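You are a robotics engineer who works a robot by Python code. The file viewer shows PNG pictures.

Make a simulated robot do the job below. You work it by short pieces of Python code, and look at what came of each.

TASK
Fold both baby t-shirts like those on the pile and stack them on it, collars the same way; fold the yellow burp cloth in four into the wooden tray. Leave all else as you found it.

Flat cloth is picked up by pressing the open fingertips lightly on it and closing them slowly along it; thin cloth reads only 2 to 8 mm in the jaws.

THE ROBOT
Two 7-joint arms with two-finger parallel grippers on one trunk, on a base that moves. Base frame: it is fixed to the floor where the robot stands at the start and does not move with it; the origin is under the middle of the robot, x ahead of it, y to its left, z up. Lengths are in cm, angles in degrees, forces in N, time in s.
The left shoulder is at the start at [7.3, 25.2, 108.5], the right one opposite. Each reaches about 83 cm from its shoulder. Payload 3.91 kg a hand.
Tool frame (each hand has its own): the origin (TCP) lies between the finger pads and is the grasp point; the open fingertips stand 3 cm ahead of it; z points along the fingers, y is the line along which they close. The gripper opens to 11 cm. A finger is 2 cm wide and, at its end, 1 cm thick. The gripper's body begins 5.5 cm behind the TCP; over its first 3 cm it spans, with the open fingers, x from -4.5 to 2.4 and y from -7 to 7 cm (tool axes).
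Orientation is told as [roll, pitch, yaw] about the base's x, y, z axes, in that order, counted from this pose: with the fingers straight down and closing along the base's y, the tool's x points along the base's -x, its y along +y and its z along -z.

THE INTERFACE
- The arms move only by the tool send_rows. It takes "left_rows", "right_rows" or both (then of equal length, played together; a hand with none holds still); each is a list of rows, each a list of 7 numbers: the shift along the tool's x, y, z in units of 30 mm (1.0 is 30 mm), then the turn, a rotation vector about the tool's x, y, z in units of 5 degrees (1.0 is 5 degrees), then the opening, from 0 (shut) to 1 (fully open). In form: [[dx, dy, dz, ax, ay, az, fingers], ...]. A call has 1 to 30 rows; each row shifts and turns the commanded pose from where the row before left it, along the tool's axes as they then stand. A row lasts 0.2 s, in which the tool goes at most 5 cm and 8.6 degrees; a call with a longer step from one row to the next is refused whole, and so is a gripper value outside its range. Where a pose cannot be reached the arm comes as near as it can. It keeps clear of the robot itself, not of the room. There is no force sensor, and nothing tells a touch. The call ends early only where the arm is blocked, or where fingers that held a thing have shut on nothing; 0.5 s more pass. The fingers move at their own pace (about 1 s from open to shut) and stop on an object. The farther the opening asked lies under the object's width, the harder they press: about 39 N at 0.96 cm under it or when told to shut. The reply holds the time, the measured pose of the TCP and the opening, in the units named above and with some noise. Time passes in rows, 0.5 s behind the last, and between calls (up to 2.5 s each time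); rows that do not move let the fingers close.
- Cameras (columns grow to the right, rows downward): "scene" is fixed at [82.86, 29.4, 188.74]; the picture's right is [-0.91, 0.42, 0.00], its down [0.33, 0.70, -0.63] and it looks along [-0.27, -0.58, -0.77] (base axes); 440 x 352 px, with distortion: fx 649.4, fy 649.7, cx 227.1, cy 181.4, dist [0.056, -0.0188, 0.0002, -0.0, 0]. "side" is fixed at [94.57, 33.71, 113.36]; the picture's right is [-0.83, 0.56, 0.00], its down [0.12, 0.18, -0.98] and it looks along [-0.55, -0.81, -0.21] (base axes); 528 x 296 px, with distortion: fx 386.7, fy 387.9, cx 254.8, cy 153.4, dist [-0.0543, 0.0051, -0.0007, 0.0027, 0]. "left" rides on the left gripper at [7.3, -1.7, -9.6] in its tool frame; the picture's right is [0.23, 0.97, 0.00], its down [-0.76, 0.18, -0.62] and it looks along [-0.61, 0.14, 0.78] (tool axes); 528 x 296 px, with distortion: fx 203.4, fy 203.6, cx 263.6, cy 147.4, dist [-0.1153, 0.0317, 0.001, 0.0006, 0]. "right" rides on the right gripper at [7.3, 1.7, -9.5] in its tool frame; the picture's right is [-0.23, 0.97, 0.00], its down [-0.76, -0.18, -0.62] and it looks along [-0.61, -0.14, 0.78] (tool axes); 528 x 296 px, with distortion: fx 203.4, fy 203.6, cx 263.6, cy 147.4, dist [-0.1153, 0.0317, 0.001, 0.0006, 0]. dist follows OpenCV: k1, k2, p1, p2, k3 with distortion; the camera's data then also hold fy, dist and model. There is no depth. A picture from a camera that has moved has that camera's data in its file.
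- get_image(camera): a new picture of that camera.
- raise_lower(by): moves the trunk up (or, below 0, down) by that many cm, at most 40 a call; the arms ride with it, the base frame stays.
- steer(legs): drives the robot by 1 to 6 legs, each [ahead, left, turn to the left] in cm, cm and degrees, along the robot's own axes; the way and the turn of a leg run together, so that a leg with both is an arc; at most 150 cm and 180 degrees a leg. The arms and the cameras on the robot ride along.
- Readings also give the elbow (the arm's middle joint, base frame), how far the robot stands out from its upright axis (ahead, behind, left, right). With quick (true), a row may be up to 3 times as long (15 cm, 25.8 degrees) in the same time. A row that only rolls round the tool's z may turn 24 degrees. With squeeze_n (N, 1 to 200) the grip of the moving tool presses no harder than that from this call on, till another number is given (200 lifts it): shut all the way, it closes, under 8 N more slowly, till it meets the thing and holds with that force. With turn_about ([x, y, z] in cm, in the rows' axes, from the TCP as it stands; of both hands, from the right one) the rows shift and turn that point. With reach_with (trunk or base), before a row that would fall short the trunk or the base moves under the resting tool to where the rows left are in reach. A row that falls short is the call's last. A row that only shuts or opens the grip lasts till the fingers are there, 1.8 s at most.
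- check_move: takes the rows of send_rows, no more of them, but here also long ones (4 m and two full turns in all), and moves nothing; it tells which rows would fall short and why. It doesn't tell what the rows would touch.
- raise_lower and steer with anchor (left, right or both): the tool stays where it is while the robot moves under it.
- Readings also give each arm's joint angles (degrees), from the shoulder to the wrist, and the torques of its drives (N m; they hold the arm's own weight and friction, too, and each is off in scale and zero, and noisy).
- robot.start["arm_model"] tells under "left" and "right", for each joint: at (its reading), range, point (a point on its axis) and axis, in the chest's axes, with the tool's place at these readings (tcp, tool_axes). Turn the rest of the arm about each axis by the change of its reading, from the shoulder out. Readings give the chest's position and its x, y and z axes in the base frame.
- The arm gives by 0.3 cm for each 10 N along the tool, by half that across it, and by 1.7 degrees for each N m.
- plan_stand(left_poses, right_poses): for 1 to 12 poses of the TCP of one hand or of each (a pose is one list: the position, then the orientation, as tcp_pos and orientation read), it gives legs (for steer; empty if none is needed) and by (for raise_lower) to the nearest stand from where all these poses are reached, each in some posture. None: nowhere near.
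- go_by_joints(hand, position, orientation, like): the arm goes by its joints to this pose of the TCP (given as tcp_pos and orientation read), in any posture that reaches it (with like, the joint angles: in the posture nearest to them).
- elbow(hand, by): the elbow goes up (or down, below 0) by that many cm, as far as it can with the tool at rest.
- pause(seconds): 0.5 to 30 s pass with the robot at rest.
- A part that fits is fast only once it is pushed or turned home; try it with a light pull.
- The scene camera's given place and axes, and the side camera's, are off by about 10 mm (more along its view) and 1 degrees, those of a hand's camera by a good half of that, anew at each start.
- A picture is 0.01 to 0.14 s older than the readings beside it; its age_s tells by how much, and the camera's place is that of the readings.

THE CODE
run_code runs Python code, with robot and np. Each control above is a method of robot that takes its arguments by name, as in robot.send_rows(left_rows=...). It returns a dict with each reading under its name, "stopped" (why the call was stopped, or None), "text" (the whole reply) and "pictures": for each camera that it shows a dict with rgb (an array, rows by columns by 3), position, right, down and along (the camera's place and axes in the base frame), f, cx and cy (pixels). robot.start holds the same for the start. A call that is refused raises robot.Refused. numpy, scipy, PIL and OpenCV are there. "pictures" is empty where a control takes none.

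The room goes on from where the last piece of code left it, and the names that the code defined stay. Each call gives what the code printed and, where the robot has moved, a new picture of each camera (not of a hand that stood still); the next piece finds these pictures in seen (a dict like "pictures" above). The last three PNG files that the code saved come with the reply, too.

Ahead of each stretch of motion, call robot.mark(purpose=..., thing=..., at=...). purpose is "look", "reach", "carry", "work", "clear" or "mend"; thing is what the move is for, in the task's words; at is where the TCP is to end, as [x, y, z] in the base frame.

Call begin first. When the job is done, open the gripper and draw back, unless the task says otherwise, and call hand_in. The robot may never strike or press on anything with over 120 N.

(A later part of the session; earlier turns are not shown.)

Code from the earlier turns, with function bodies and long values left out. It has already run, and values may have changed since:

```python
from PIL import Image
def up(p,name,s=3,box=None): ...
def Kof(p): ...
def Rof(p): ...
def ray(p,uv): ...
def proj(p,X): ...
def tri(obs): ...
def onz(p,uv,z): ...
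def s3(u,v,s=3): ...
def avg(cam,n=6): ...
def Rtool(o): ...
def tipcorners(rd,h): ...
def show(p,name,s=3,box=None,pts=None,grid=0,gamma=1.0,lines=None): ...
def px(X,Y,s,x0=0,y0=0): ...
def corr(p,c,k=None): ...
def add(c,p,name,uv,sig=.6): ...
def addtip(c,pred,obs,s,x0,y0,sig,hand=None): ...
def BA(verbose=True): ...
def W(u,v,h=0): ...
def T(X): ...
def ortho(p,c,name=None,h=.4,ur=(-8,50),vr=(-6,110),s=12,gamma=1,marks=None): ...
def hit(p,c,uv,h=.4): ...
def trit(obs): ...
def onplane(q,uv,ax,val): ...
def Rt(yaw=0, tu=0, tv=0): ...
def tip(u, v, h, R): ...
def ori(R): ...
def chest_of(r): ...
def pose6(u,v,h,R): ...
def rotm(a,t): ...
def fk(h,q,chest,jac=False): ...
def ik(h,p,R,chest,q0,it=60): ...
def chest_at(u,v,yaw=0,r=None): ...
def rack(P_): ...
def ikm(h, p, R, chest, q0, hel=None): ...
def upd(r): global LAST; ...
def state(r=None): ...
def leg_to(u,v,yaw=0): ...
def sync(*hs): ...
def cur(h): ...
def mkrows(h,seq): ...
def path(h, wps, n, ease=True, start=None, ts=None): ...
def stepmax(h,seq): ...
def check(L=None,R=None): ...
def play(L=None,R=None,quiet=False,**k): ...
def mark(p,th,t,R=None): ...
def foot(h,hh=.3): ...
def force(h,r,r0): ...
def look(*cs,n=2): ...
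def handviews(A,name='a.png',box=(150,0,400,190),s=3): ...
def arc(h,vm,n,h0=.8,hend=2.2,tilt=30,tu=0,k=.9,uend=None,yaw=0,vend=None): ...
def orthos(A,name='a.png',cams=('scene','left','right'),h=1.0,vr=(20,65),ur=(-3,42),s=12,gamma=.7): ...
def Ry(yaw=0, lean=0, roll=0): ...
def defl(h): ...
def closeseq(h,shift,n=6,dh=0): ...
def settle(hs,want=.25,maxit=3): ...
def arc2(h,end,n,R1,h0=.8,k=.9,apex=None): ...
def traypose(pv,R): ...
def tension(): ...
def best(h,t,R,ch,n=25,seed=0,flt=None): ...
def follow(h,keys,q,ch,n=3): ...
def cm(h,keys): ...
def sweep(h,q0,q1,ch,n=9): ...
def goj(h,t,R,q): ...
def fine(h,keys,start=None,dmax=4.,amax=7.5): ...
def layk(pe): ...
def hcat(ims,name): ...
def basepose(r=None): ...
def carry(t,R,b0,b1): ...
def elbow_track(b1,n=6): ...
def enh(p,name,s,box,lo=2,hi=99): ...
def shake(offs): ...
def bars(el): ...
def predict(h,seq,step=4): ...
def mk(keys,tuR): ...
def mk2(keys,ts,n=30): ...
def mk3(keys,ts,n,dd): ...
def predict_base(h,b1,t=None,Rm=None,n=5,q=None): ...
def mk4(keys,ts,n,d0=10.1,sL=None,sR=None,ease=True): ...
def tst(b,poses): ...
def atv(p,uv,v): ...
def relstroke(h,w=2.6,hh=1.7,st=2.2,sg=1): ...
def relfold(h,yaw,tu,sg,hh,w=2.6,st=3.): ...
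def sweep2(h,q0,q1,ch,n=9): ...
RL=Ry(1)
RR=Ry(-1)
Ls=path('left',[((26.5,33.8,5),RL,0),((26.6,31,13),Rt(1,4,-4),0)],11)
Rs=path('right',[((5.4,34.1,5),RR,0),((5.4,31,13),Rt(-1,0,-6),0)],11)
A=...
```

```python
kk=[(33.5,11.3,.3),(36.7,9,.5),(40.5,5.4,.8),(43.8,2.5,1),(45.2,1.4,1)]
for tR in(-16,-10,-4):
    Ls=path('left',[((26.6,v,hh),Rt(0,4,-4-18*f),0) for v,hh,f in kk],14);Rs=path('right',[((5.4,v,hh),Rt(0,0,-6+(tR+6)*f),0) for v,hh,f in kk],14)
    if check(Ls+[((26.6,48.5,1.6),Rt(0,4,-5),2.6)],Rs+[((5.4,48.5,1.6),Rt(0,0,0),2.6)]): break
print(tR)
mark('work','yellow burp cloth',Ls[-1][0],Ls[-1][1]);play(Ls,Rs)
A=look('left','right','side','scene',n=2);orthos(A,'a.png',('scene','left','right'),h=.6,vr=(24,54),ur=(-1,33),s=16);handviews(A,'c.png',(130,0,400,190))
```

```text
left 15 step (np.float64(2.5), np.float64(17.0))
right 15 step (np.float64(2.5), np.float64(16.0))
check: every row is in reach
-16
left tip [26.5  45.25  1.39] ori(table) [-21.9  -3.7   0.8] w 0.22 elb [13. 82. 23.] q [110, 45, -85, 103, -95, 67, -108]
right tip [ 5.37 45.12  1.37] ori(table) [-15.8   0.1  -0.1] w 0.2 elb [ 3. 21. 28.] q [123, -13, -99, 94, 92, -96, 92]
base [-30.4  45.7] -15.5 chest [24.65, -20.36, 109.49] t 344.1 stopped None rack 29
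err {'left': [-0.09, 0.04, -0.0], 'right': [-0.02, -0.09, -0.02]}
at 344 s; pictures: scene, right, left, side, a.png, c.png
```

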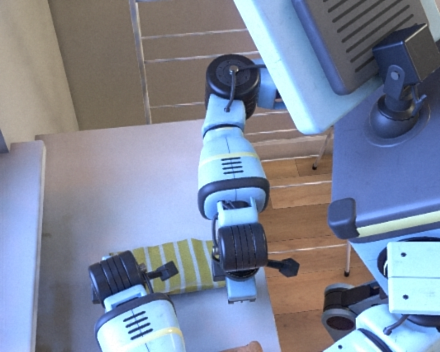

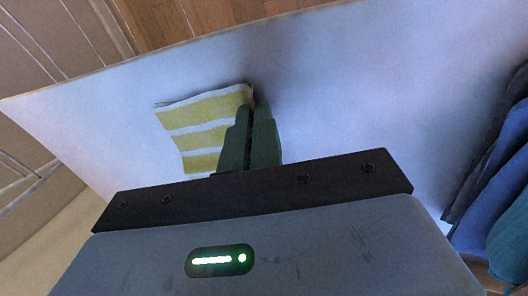

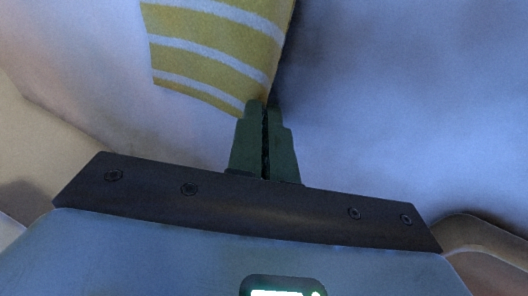

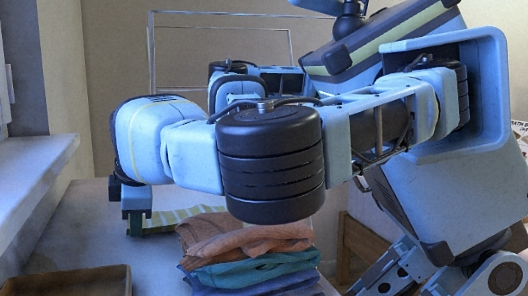

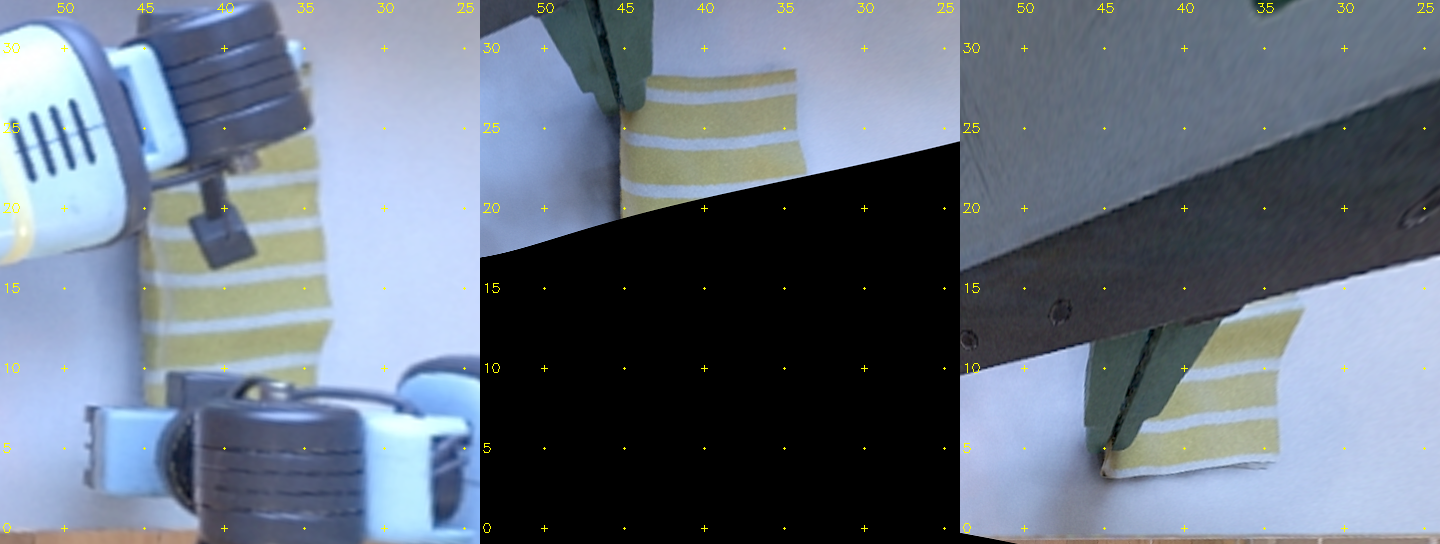

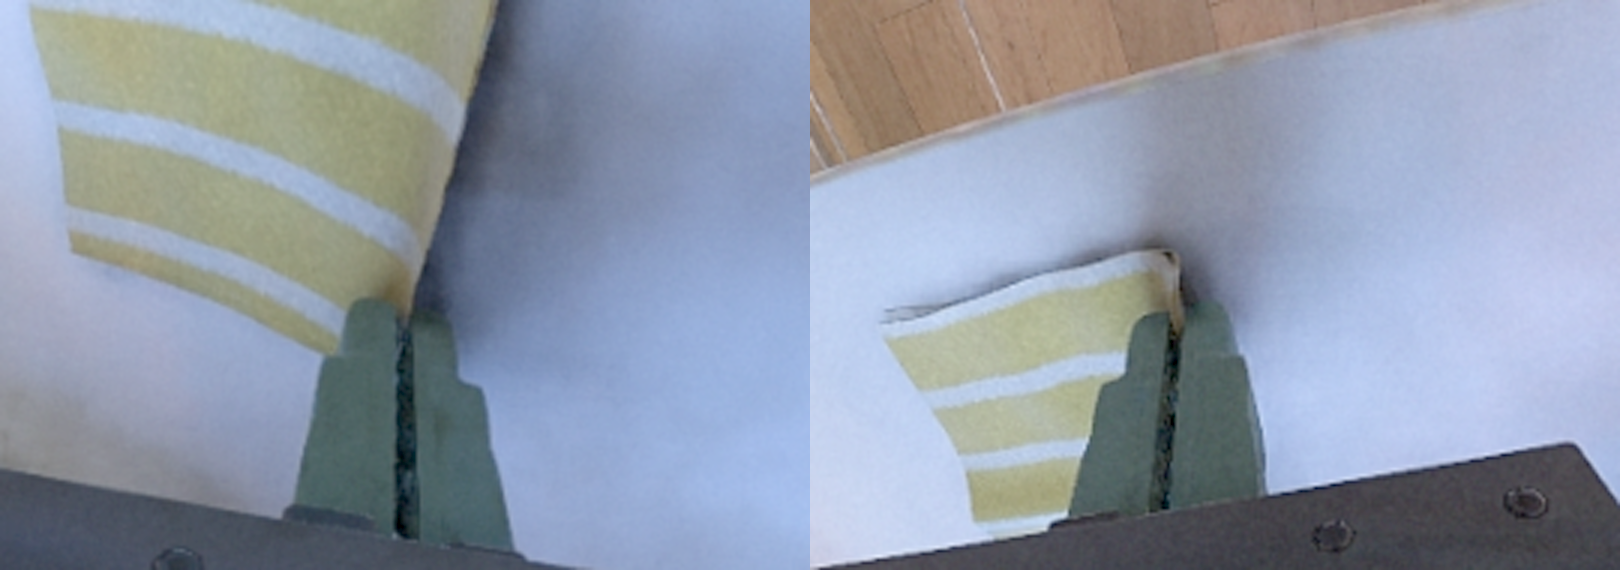

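```python
def rel2(h,tu,t0,hh=1.55,w=2.6,st=1.6):
    t=cur(h)[0];b=np.array([t[0],t[1],hh]);y=np.array([0,1.,0])
    return [(b+y*w*.17,Rt(0,tu,t0*.75),w*.33),(b+y*w*.34,Rt(0,tu,t0*.5),w*.67),(b+y*w*.5,Rt(0,tu,t0*.28),w),(b+y*(w*.5+st),Rt(0,tu,t0*.2),w)]
Ls=rel2('left',4,-22);Rs=rel2('right',0,-16)
RL=Ry(90)
Ls+=path('left',[((26,48.5,5.5),Rt(10,2,0),3),((19,43,6.5),Ry(65),4.6),((16.2,40.3,4.2),RL,5)],17,start=Ls[-1],ts=[0,3.5,12,17])
Rs+=path('right',[((4.6,47,5.5),Rt(0,0,0),3),((0,32,9),Ry(-5),3),((-2,26,9),Ry(-10),3)],17,start=Rs[-1],ts=[0,3.5,12,17])
predict('right',Rs,3)
if check(Ls,Rs):
    mark('reach','yellow burp cloth',(16.2,40.3,.7),RL);play(Ls,Rs)
    A=look('left','right','side','scene',n=3);orthos(A,'a.png',('scene','left','right'),h=.7,vr=(26,54),ur=(-1,33),s=18);show(A['left'],'b.png',3,None,gamma=.6)
```

```text
right [([3, 18, 27], 28.8), ([3, 18, 27], 28.6), ([3, 16, 28], 26.1), ([2, 9, 30], 21.1), ([-2, 2, 30], 16.5), ([-5, -2, 30], 12.8), ([-7, -4, 30], 10.8)]
left 21 step (np.float64(1.7), np.float64(8.1))
right 21 step (np.float64(2.9), np.float64(4.0))
check: every row is in reach
left tip [16.02 40.37  4.2 ] ori(table) [-0.2 -0.2 90. ] w 5.07 elb [16. 71. 27.] q [120, 26, -90, 107, -92, 90, 6]
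right tip [-2.06 25.98  8.99] ori(table) [ -0.1   0.1 -10. ] w 2.9 elb [-7. -4. 30.] q [125, 35, -86, 137, 97, -92, 97]
base [-30.4  45.7] -15.5 chest [24.64, -20.34, 109.55] t 348.6 stopped None rack 5
err {'left': [-0.19, 0.06, 0.0], 'right': [-0.06, -0.02, -0.01]}
at 349 s; pictures: scene, right, left, side, a.png, b.png
```

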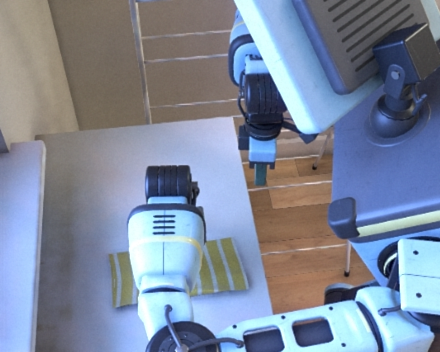

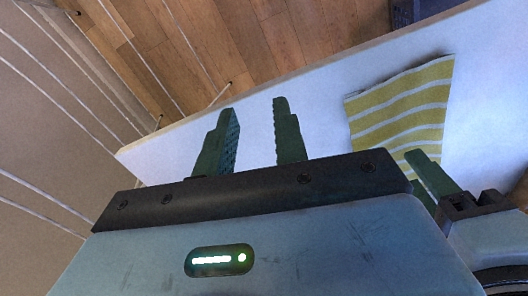

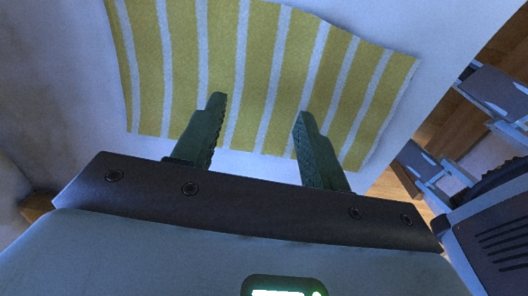

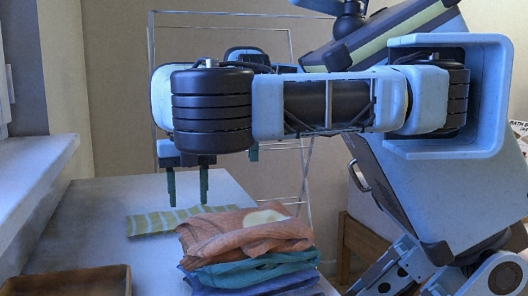

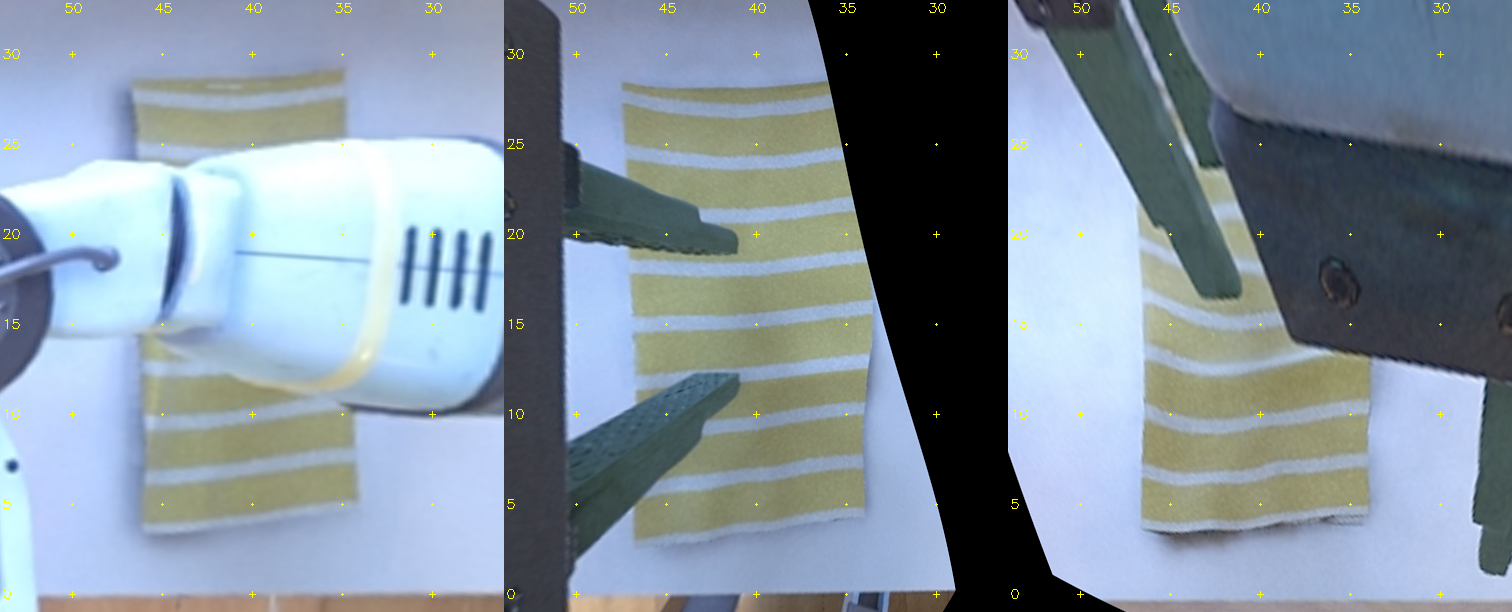

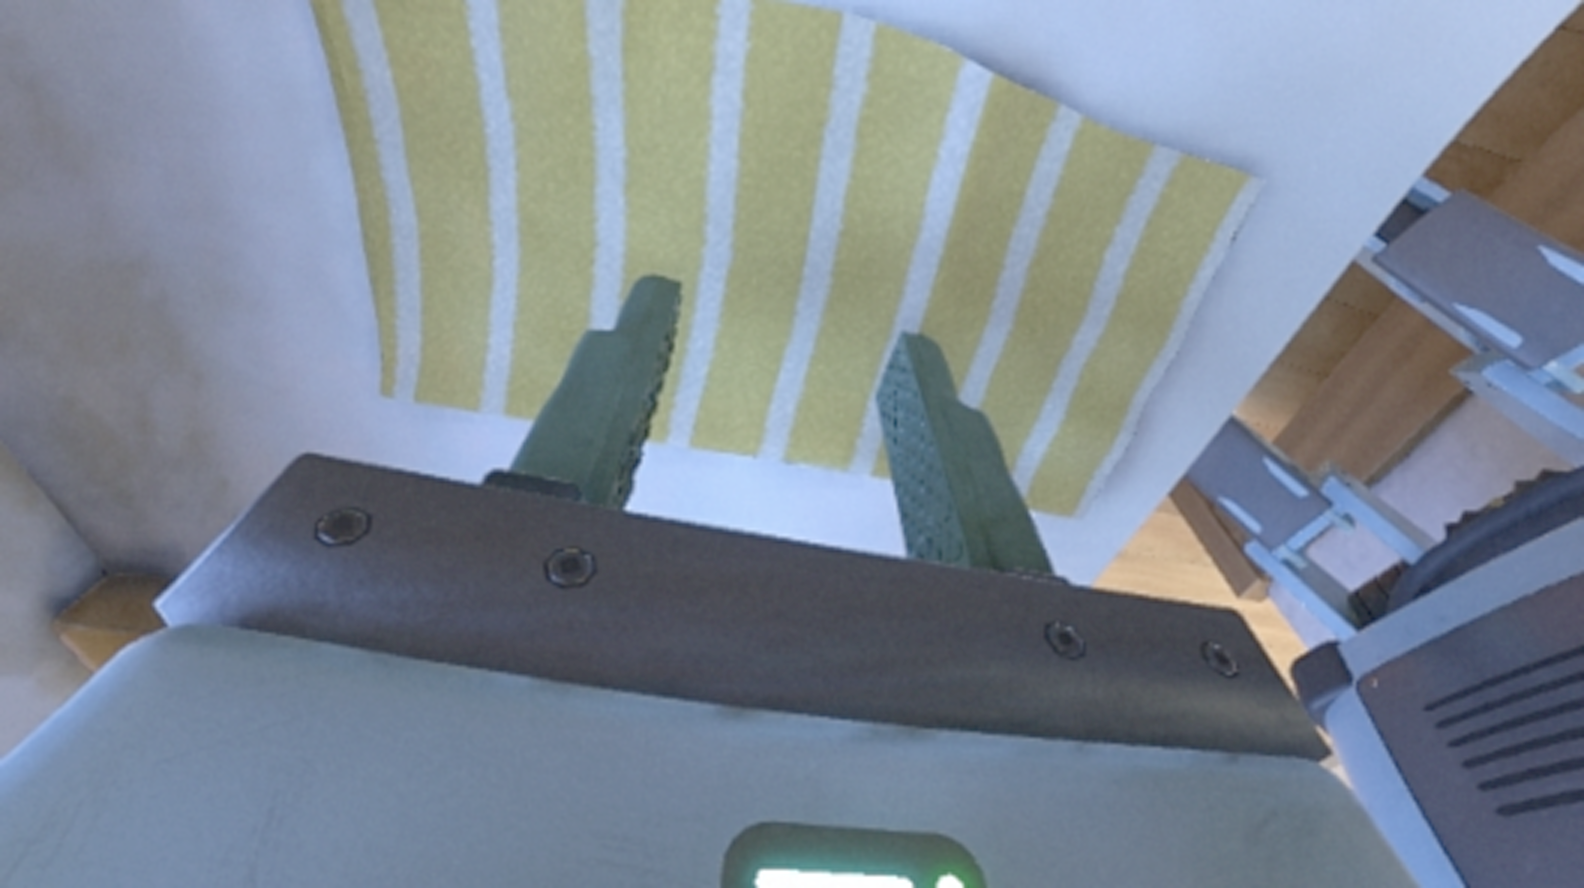

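```python
RL=Ry(93)
Ls=path('left',[((16.1,40.3,.48),RL,5)],5);Rs=path('right',[((1,28.5,9),Ry(-10),3)],5)
play(Ls,Rs,quiet=True);d=defl('left');print(d)
t=cur('left')[0]+[0,0,max(0,d-.32)]
Ls=[(t+[0,.5*k/11,0],RL,5*(1-k/11)) for k in range(1,12)];Ls+=Ls[-1:]
mark('work','yellow burp cloth',(16.1,41,13),RL);play(Ls)
A=look('left','right','side','scene',n=3);show(A['left'],'b.png',3,None,gamma=.6);show(A['right'],'a.png',7,(330,40,480,200),gamma=.6);show(A['side'],'c.png',8,(110,180,250,250),gamma=.6)
```

```text
0.27
left tip [15.98 40.8   0.76] ori(table) [-0.2  0.2 93. ] w 0.35 elb [16. 72. 25.] q [116, 27, -92, 108, -96, 87, 9]
right tip [ 0.82 28.46  9.01] ori(table) [ -0.1   0.1 -10.1] w 2.9 elb [-4. -2. 30.] q [125, 29, -87, 130, 96, -92, 96]
base [-30.4  45.7] -15.5 chest [24.6, -20.34, 109.55] t 359.2 stopped None rack 8
err {'left': [-0.13, 0.01, 0.28], 'right': [-0.18, -0.03, 0.01]}
at 359 s; pictures: scene, right, left, side, b.png, a.png, c.png
```

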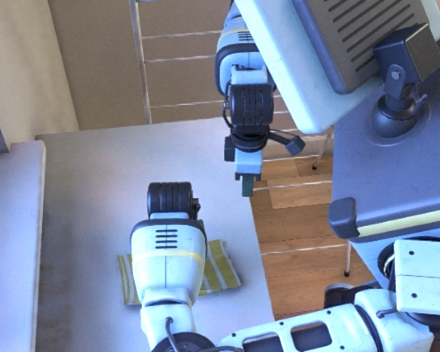

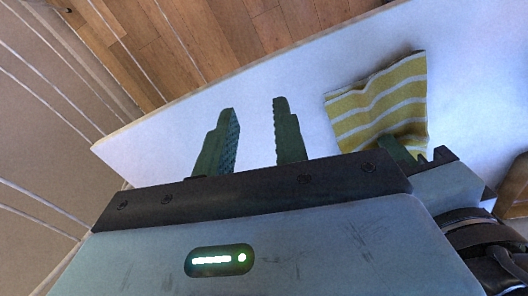

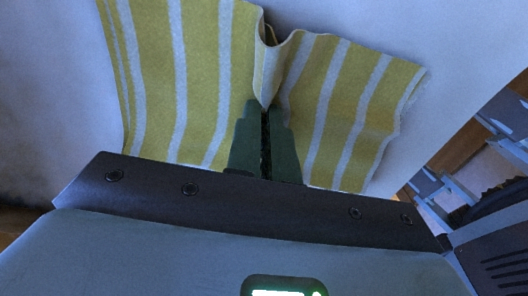

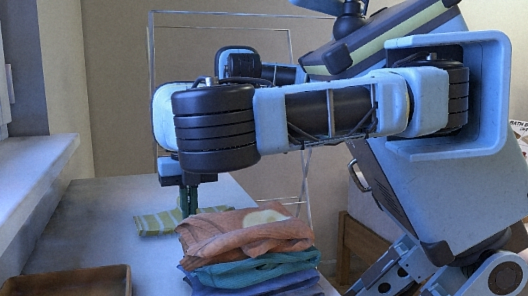

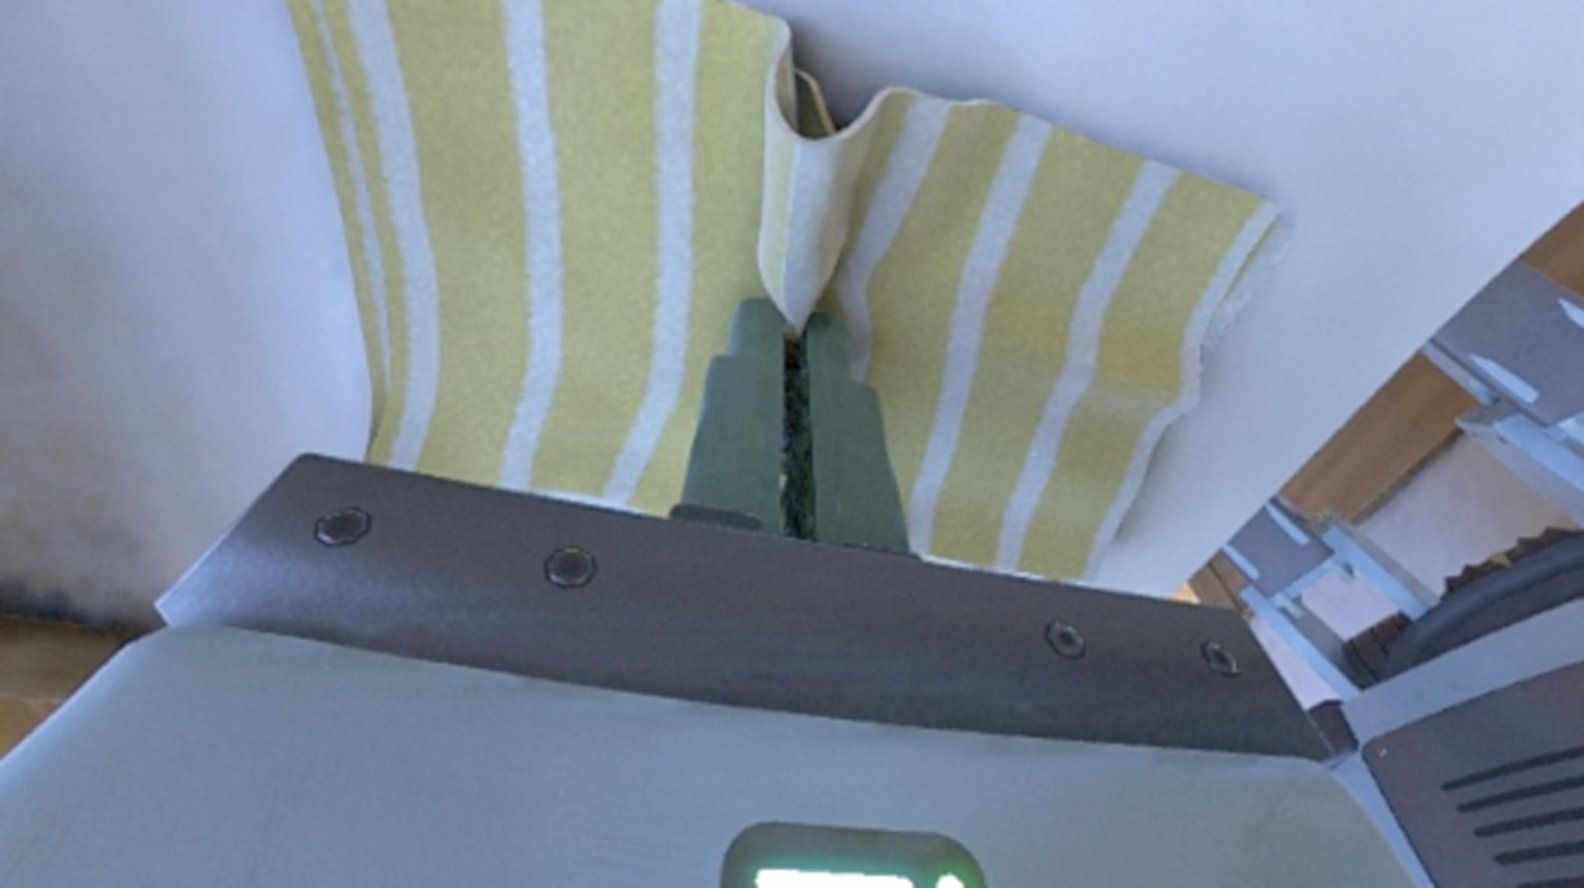

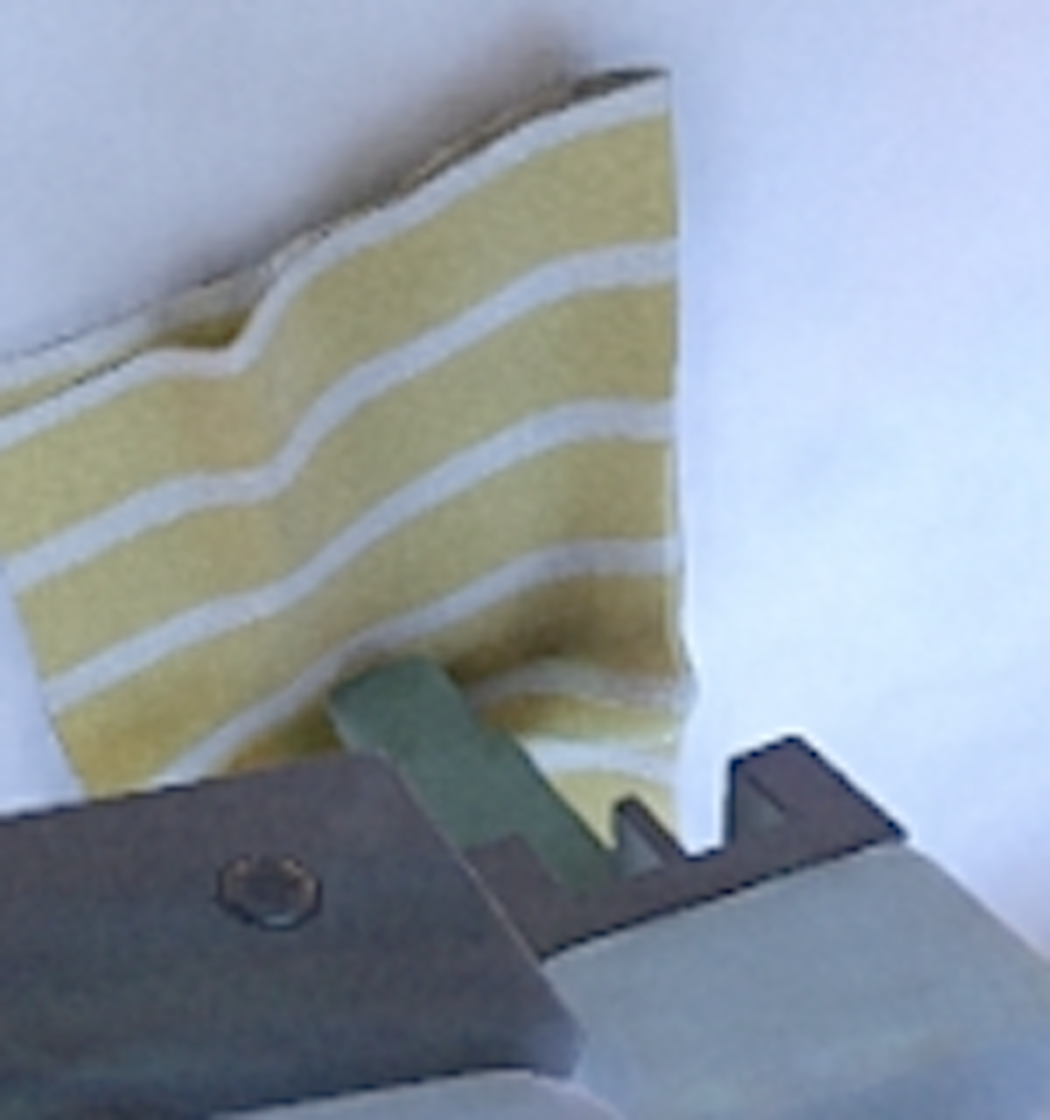

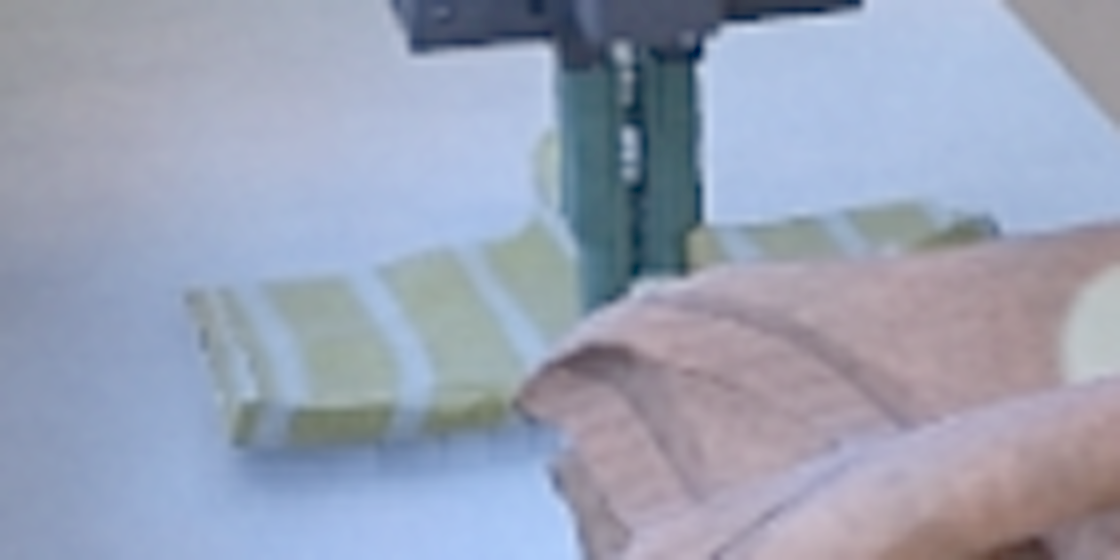

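```python
Ls=path('left',[((16.2,41,6),RL,0),((18,43,14),Ry(88),0)],11)
play(Ls)
A=look('left','right','side','scene',n=3);show(A['left'],'b.png',3,None,gamma=.6);show(A['right'],'a.png',5,(300,40,528,240),gamma=.6);show(A['side'],'c.png',8,(120,125,250,240),gamma=.6)
```

```text
left tip [17.84 43.11 14.04] ori(table) [ 0.1  0.2 88. ] w 0.34 elb [16. 74. 31.] q [128, 30, -83, 106, -81, 98, 0]
right tip [ 0.85 28.47  9.  ] ori(table) [ -0.1   0.1 -10.1] w 2.9 elb [-4. -2. 30.] q [125, 29, -86, 130, 96, -92, 96]
base [-30.4  45.7] -15.5 chest [24.65, -20.35, 109.52] t 361.8 stopped None rack 8
err {'left': [-0.15, 0.12, 0.04], 'right': [-0.15, -0.02, 0.0]}
at 362 s; pictures: scene, left, side, b.png, a.png, c.png
```

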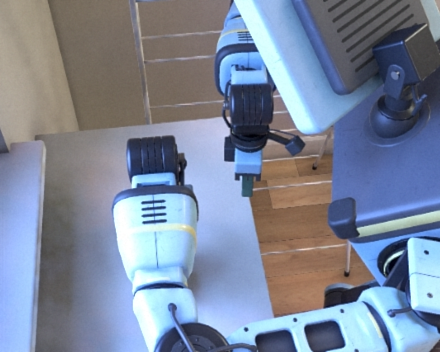

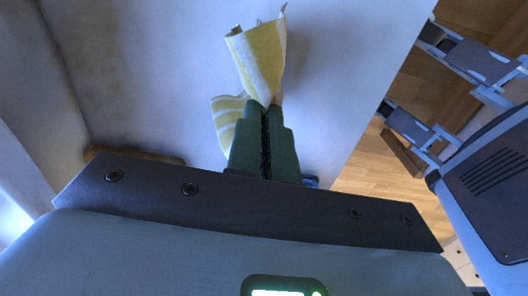

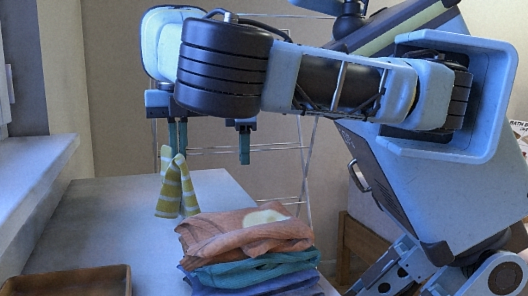

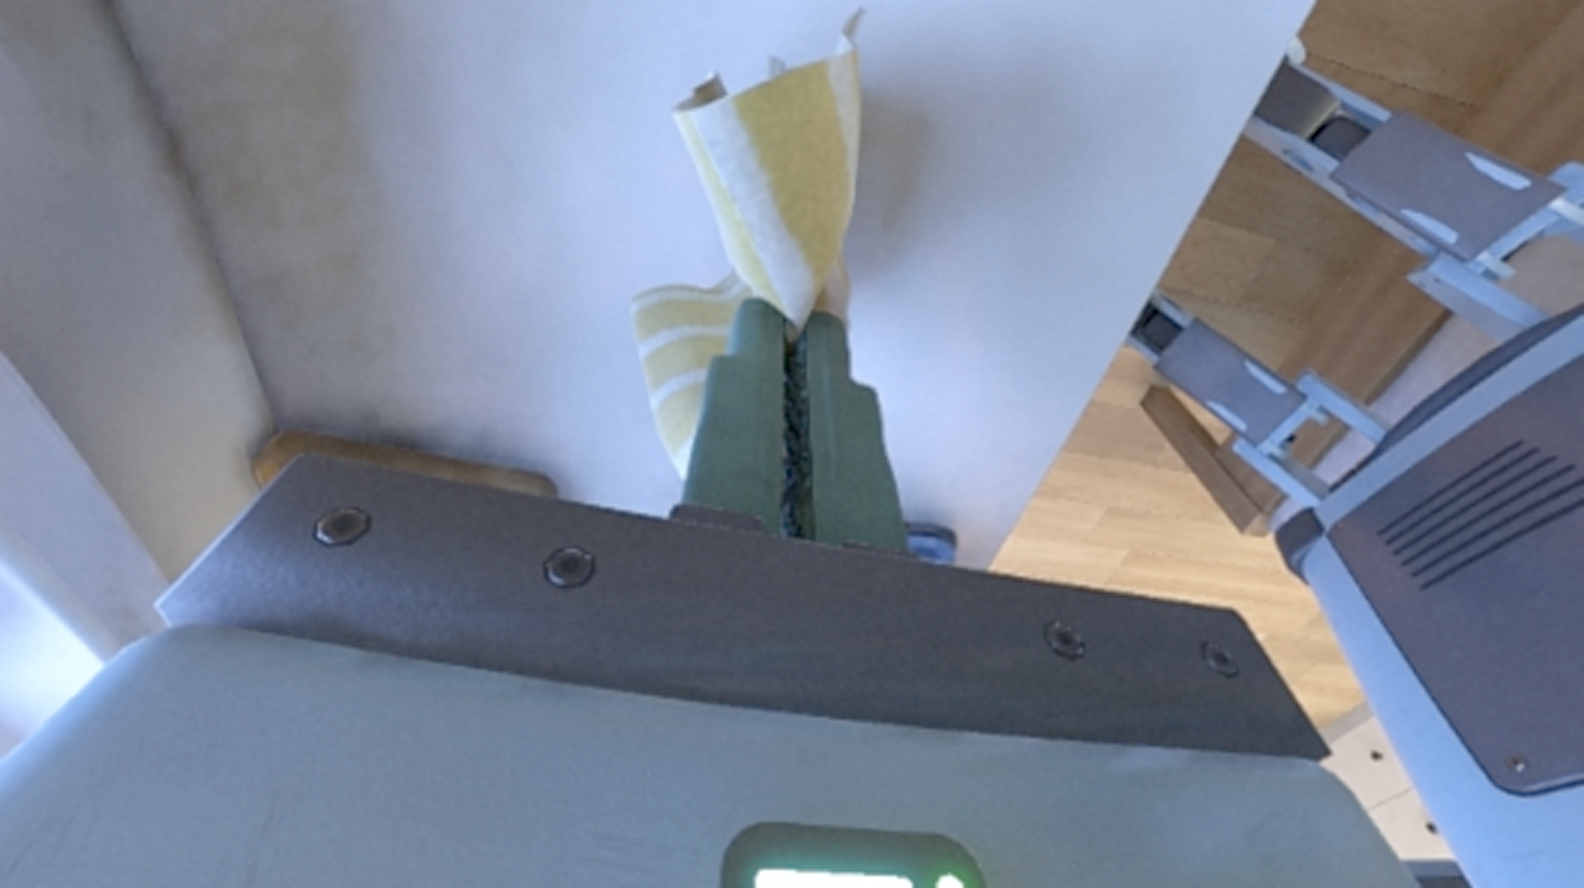

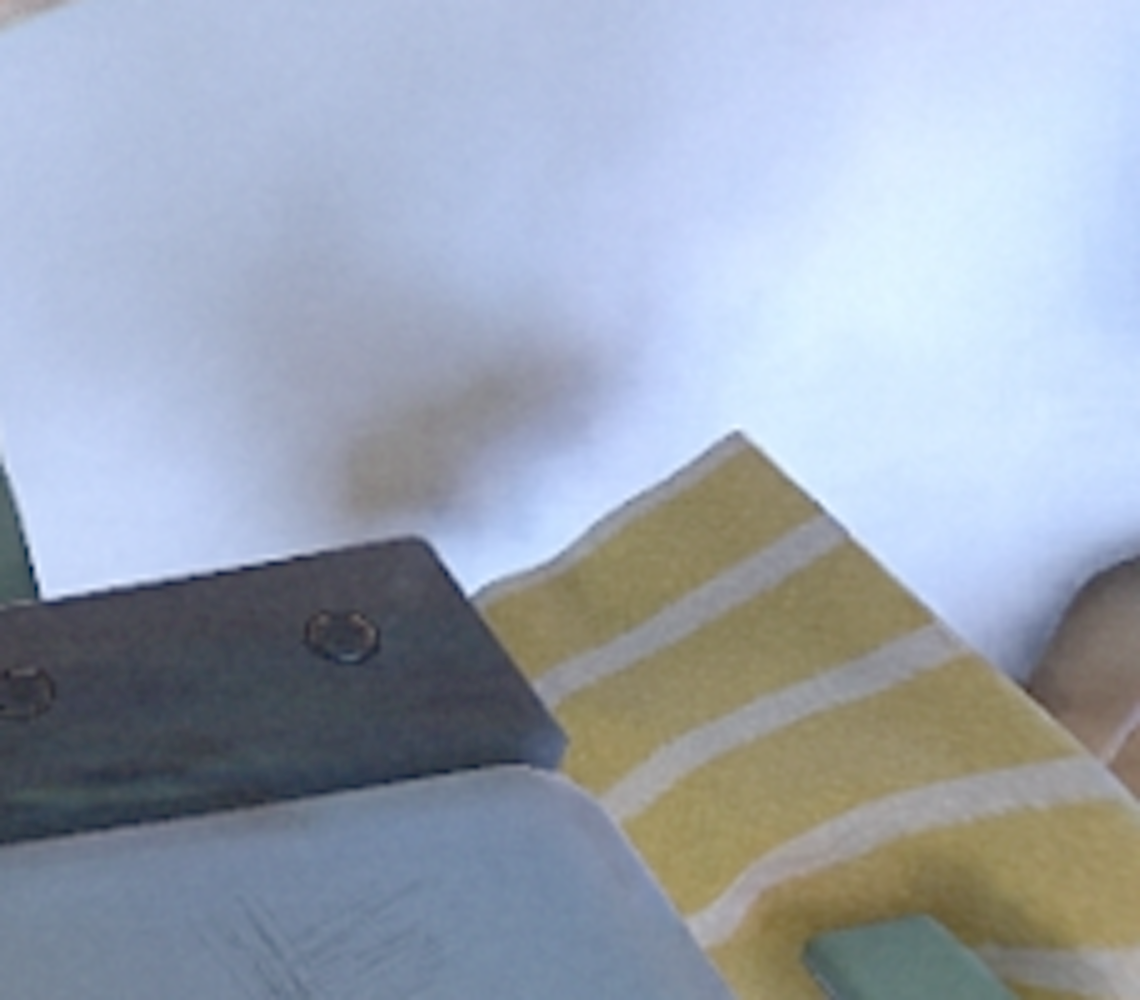

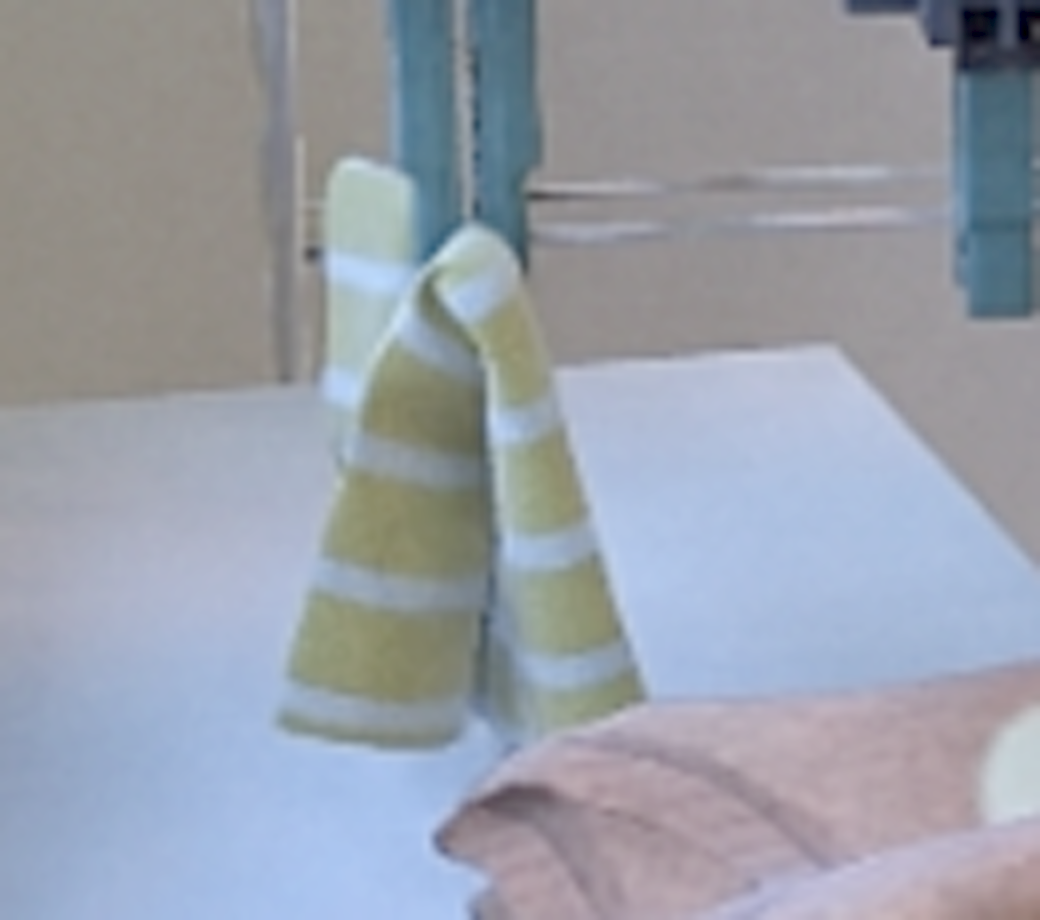

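```python
Ls=path('left',[((23,42,14.2),Rt(50,3,0),0),((28.5,43,13.6),Rt(3,8,-8),0)],14)
if check(Ls):
    mark('carry','yellow burp cloth',(35.4,73.8,2.4),Rt(-8,17,-15));play(Ls)
    A=look('left','right','side','scene',n=3);A_t=A
    show(A['left'],'b.png',3,None,None,20,gamma=.6);show(A['side'],'c.png',5,(0,100,250,296),None,10,gamma=.6)
    Image.fromarray(np.hstack([ortho(A['left'],'left',None,2.9,(22,48),(56,90),20,.7),ortho(A['side'],'side',None,2.9,(22,48),(56,90),20,.7)])).save('a.png')
```

```text
left 14 step (np.float64(0.9), np.float64(7.6))
check: every row is in reach
left tip [28.38 43.15 13.63] ori(table) [-8.4 -7.7  3.5] w 0.32 elb [16. 75. 30.] q [124, 33, -82, 94, -92, 90, -100]
right tip [ 0.85 28.46  9.  ] ori(table) [ -0.1   0.1 -10.1] w 2.9 elb [-4. -2. 30.] q [125, 29, -87, 130, 96, -92, 96]
base [-30.4  45.7] -15.5 chest [24.62, -20.34, 109.58] t 365.6 stopped None rack 8
err {'left': [-0.12, 0.15, 0.03], 'right': [-0.14, -0.03, 0.0]}
at 366 s; pictures: scene, left, side, b.png, c.png, a.png
```

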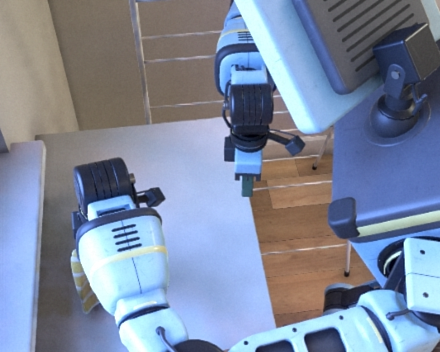

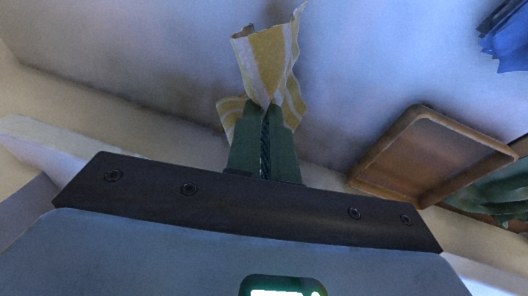

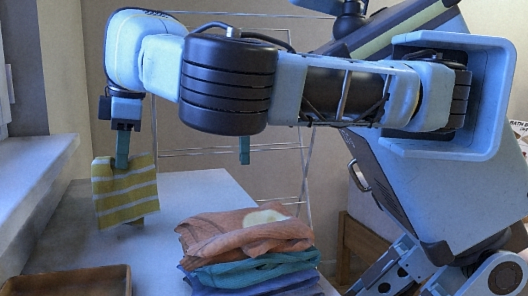

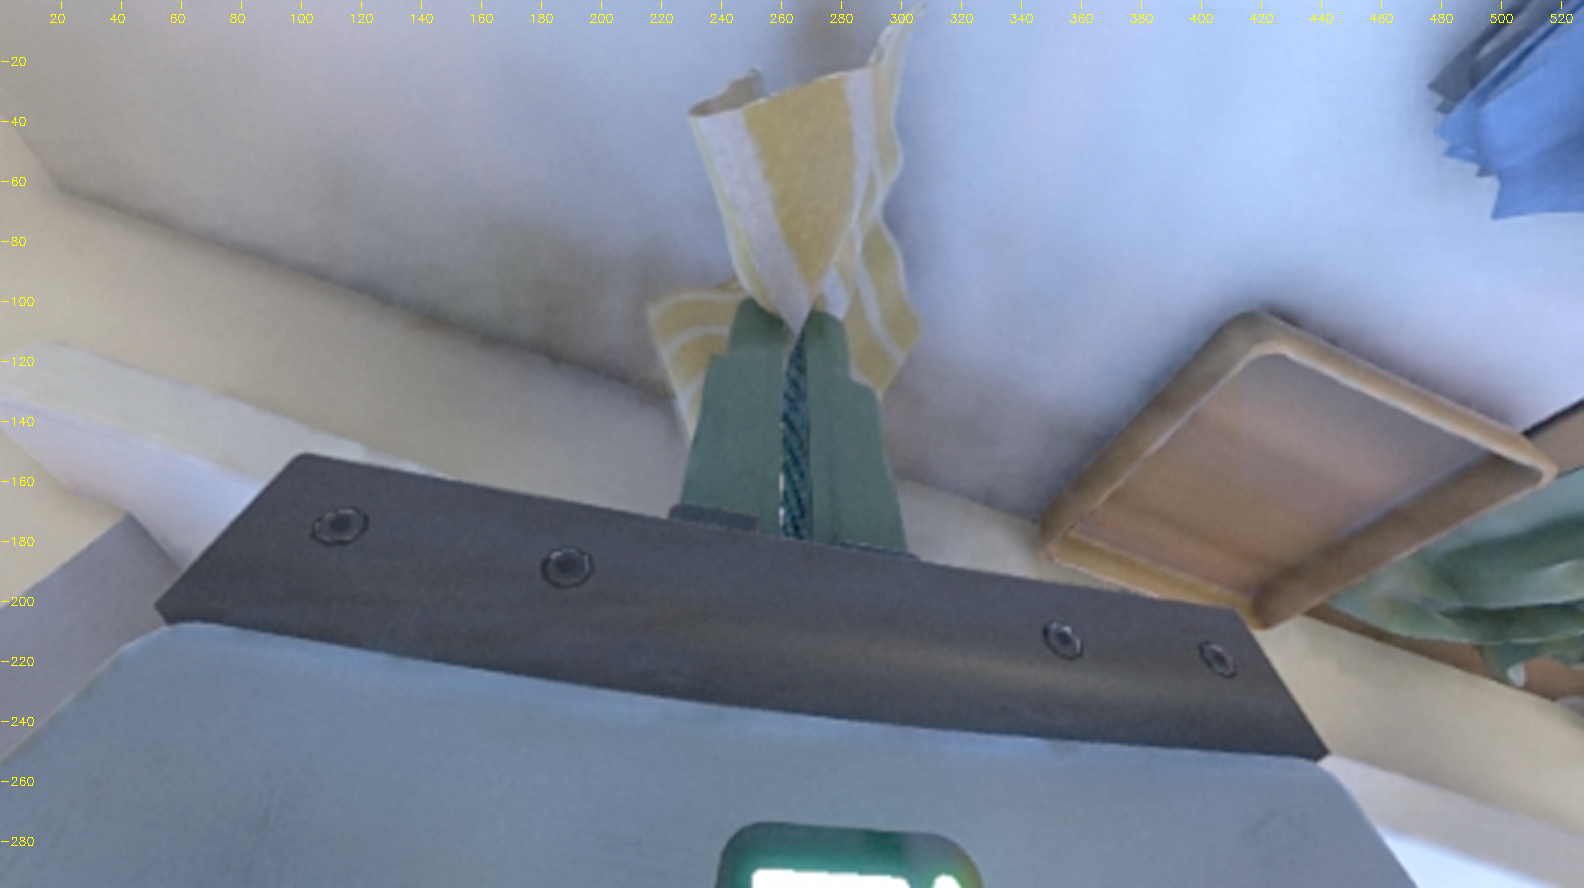

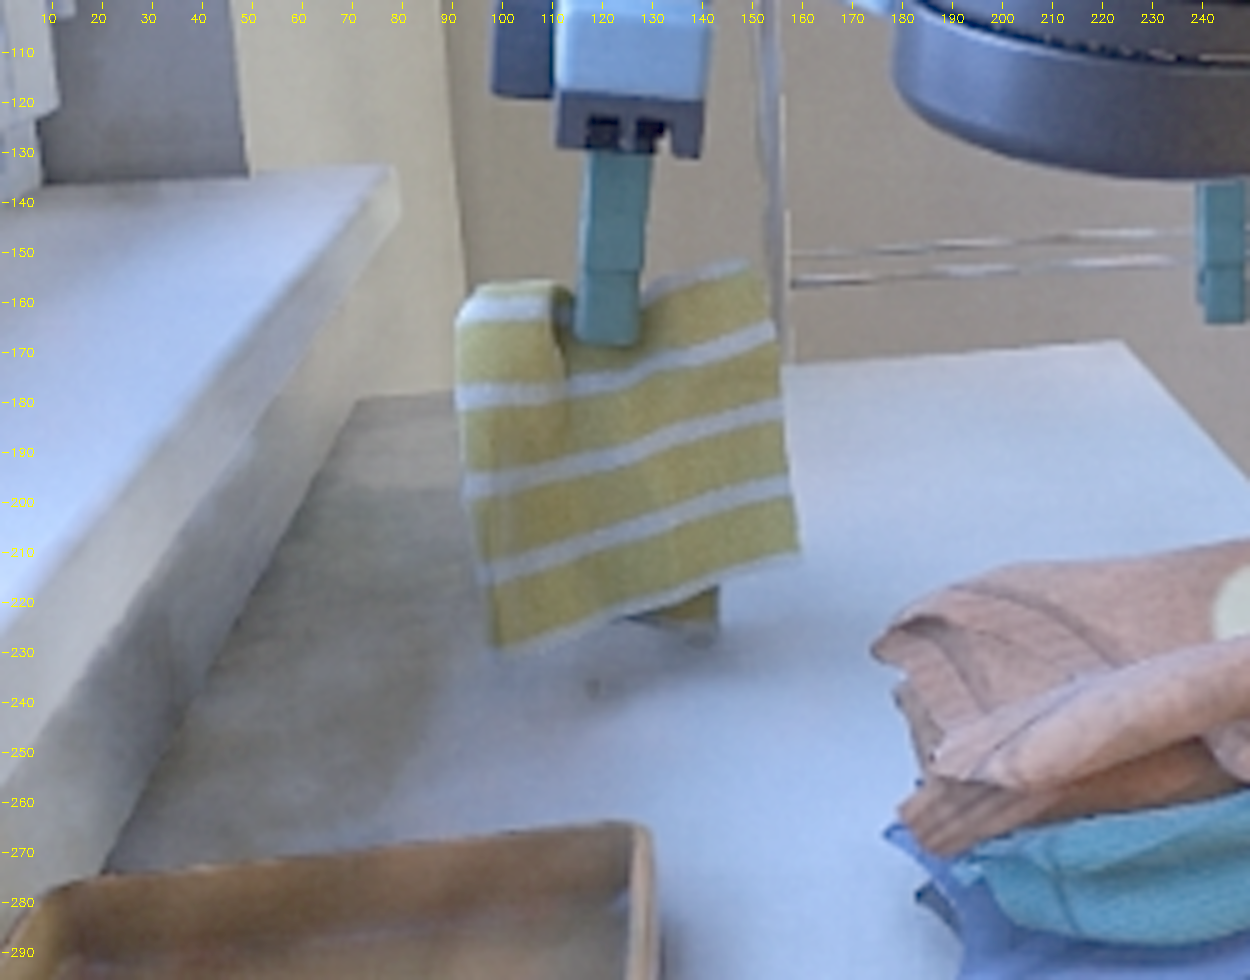

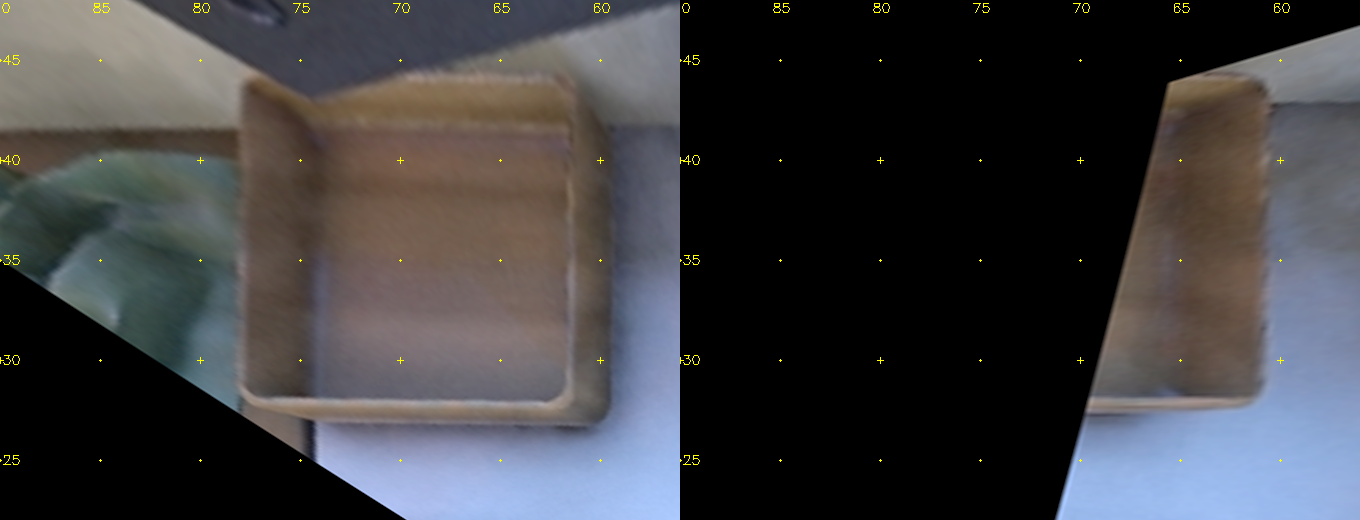

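```python
A=look('left','right','side','scene',n=8)
show(A['side'],'a.png',11,(80,140,175,245),None,10,gamma=.6);show(A['left'],'b.png',7,(200,0,330,160),None,10,gamma=.6)
Image.fromarray(np.hstack([show(A['scene'],None,9,(60,235,125,325),None,10,gamma=.6),show(A['right'],None,5,(300,100,480,262),None,20,gamma=.6)])).save('c.png')
```

```text
at 366 s; pictures: a.png, b.png, c.png
```

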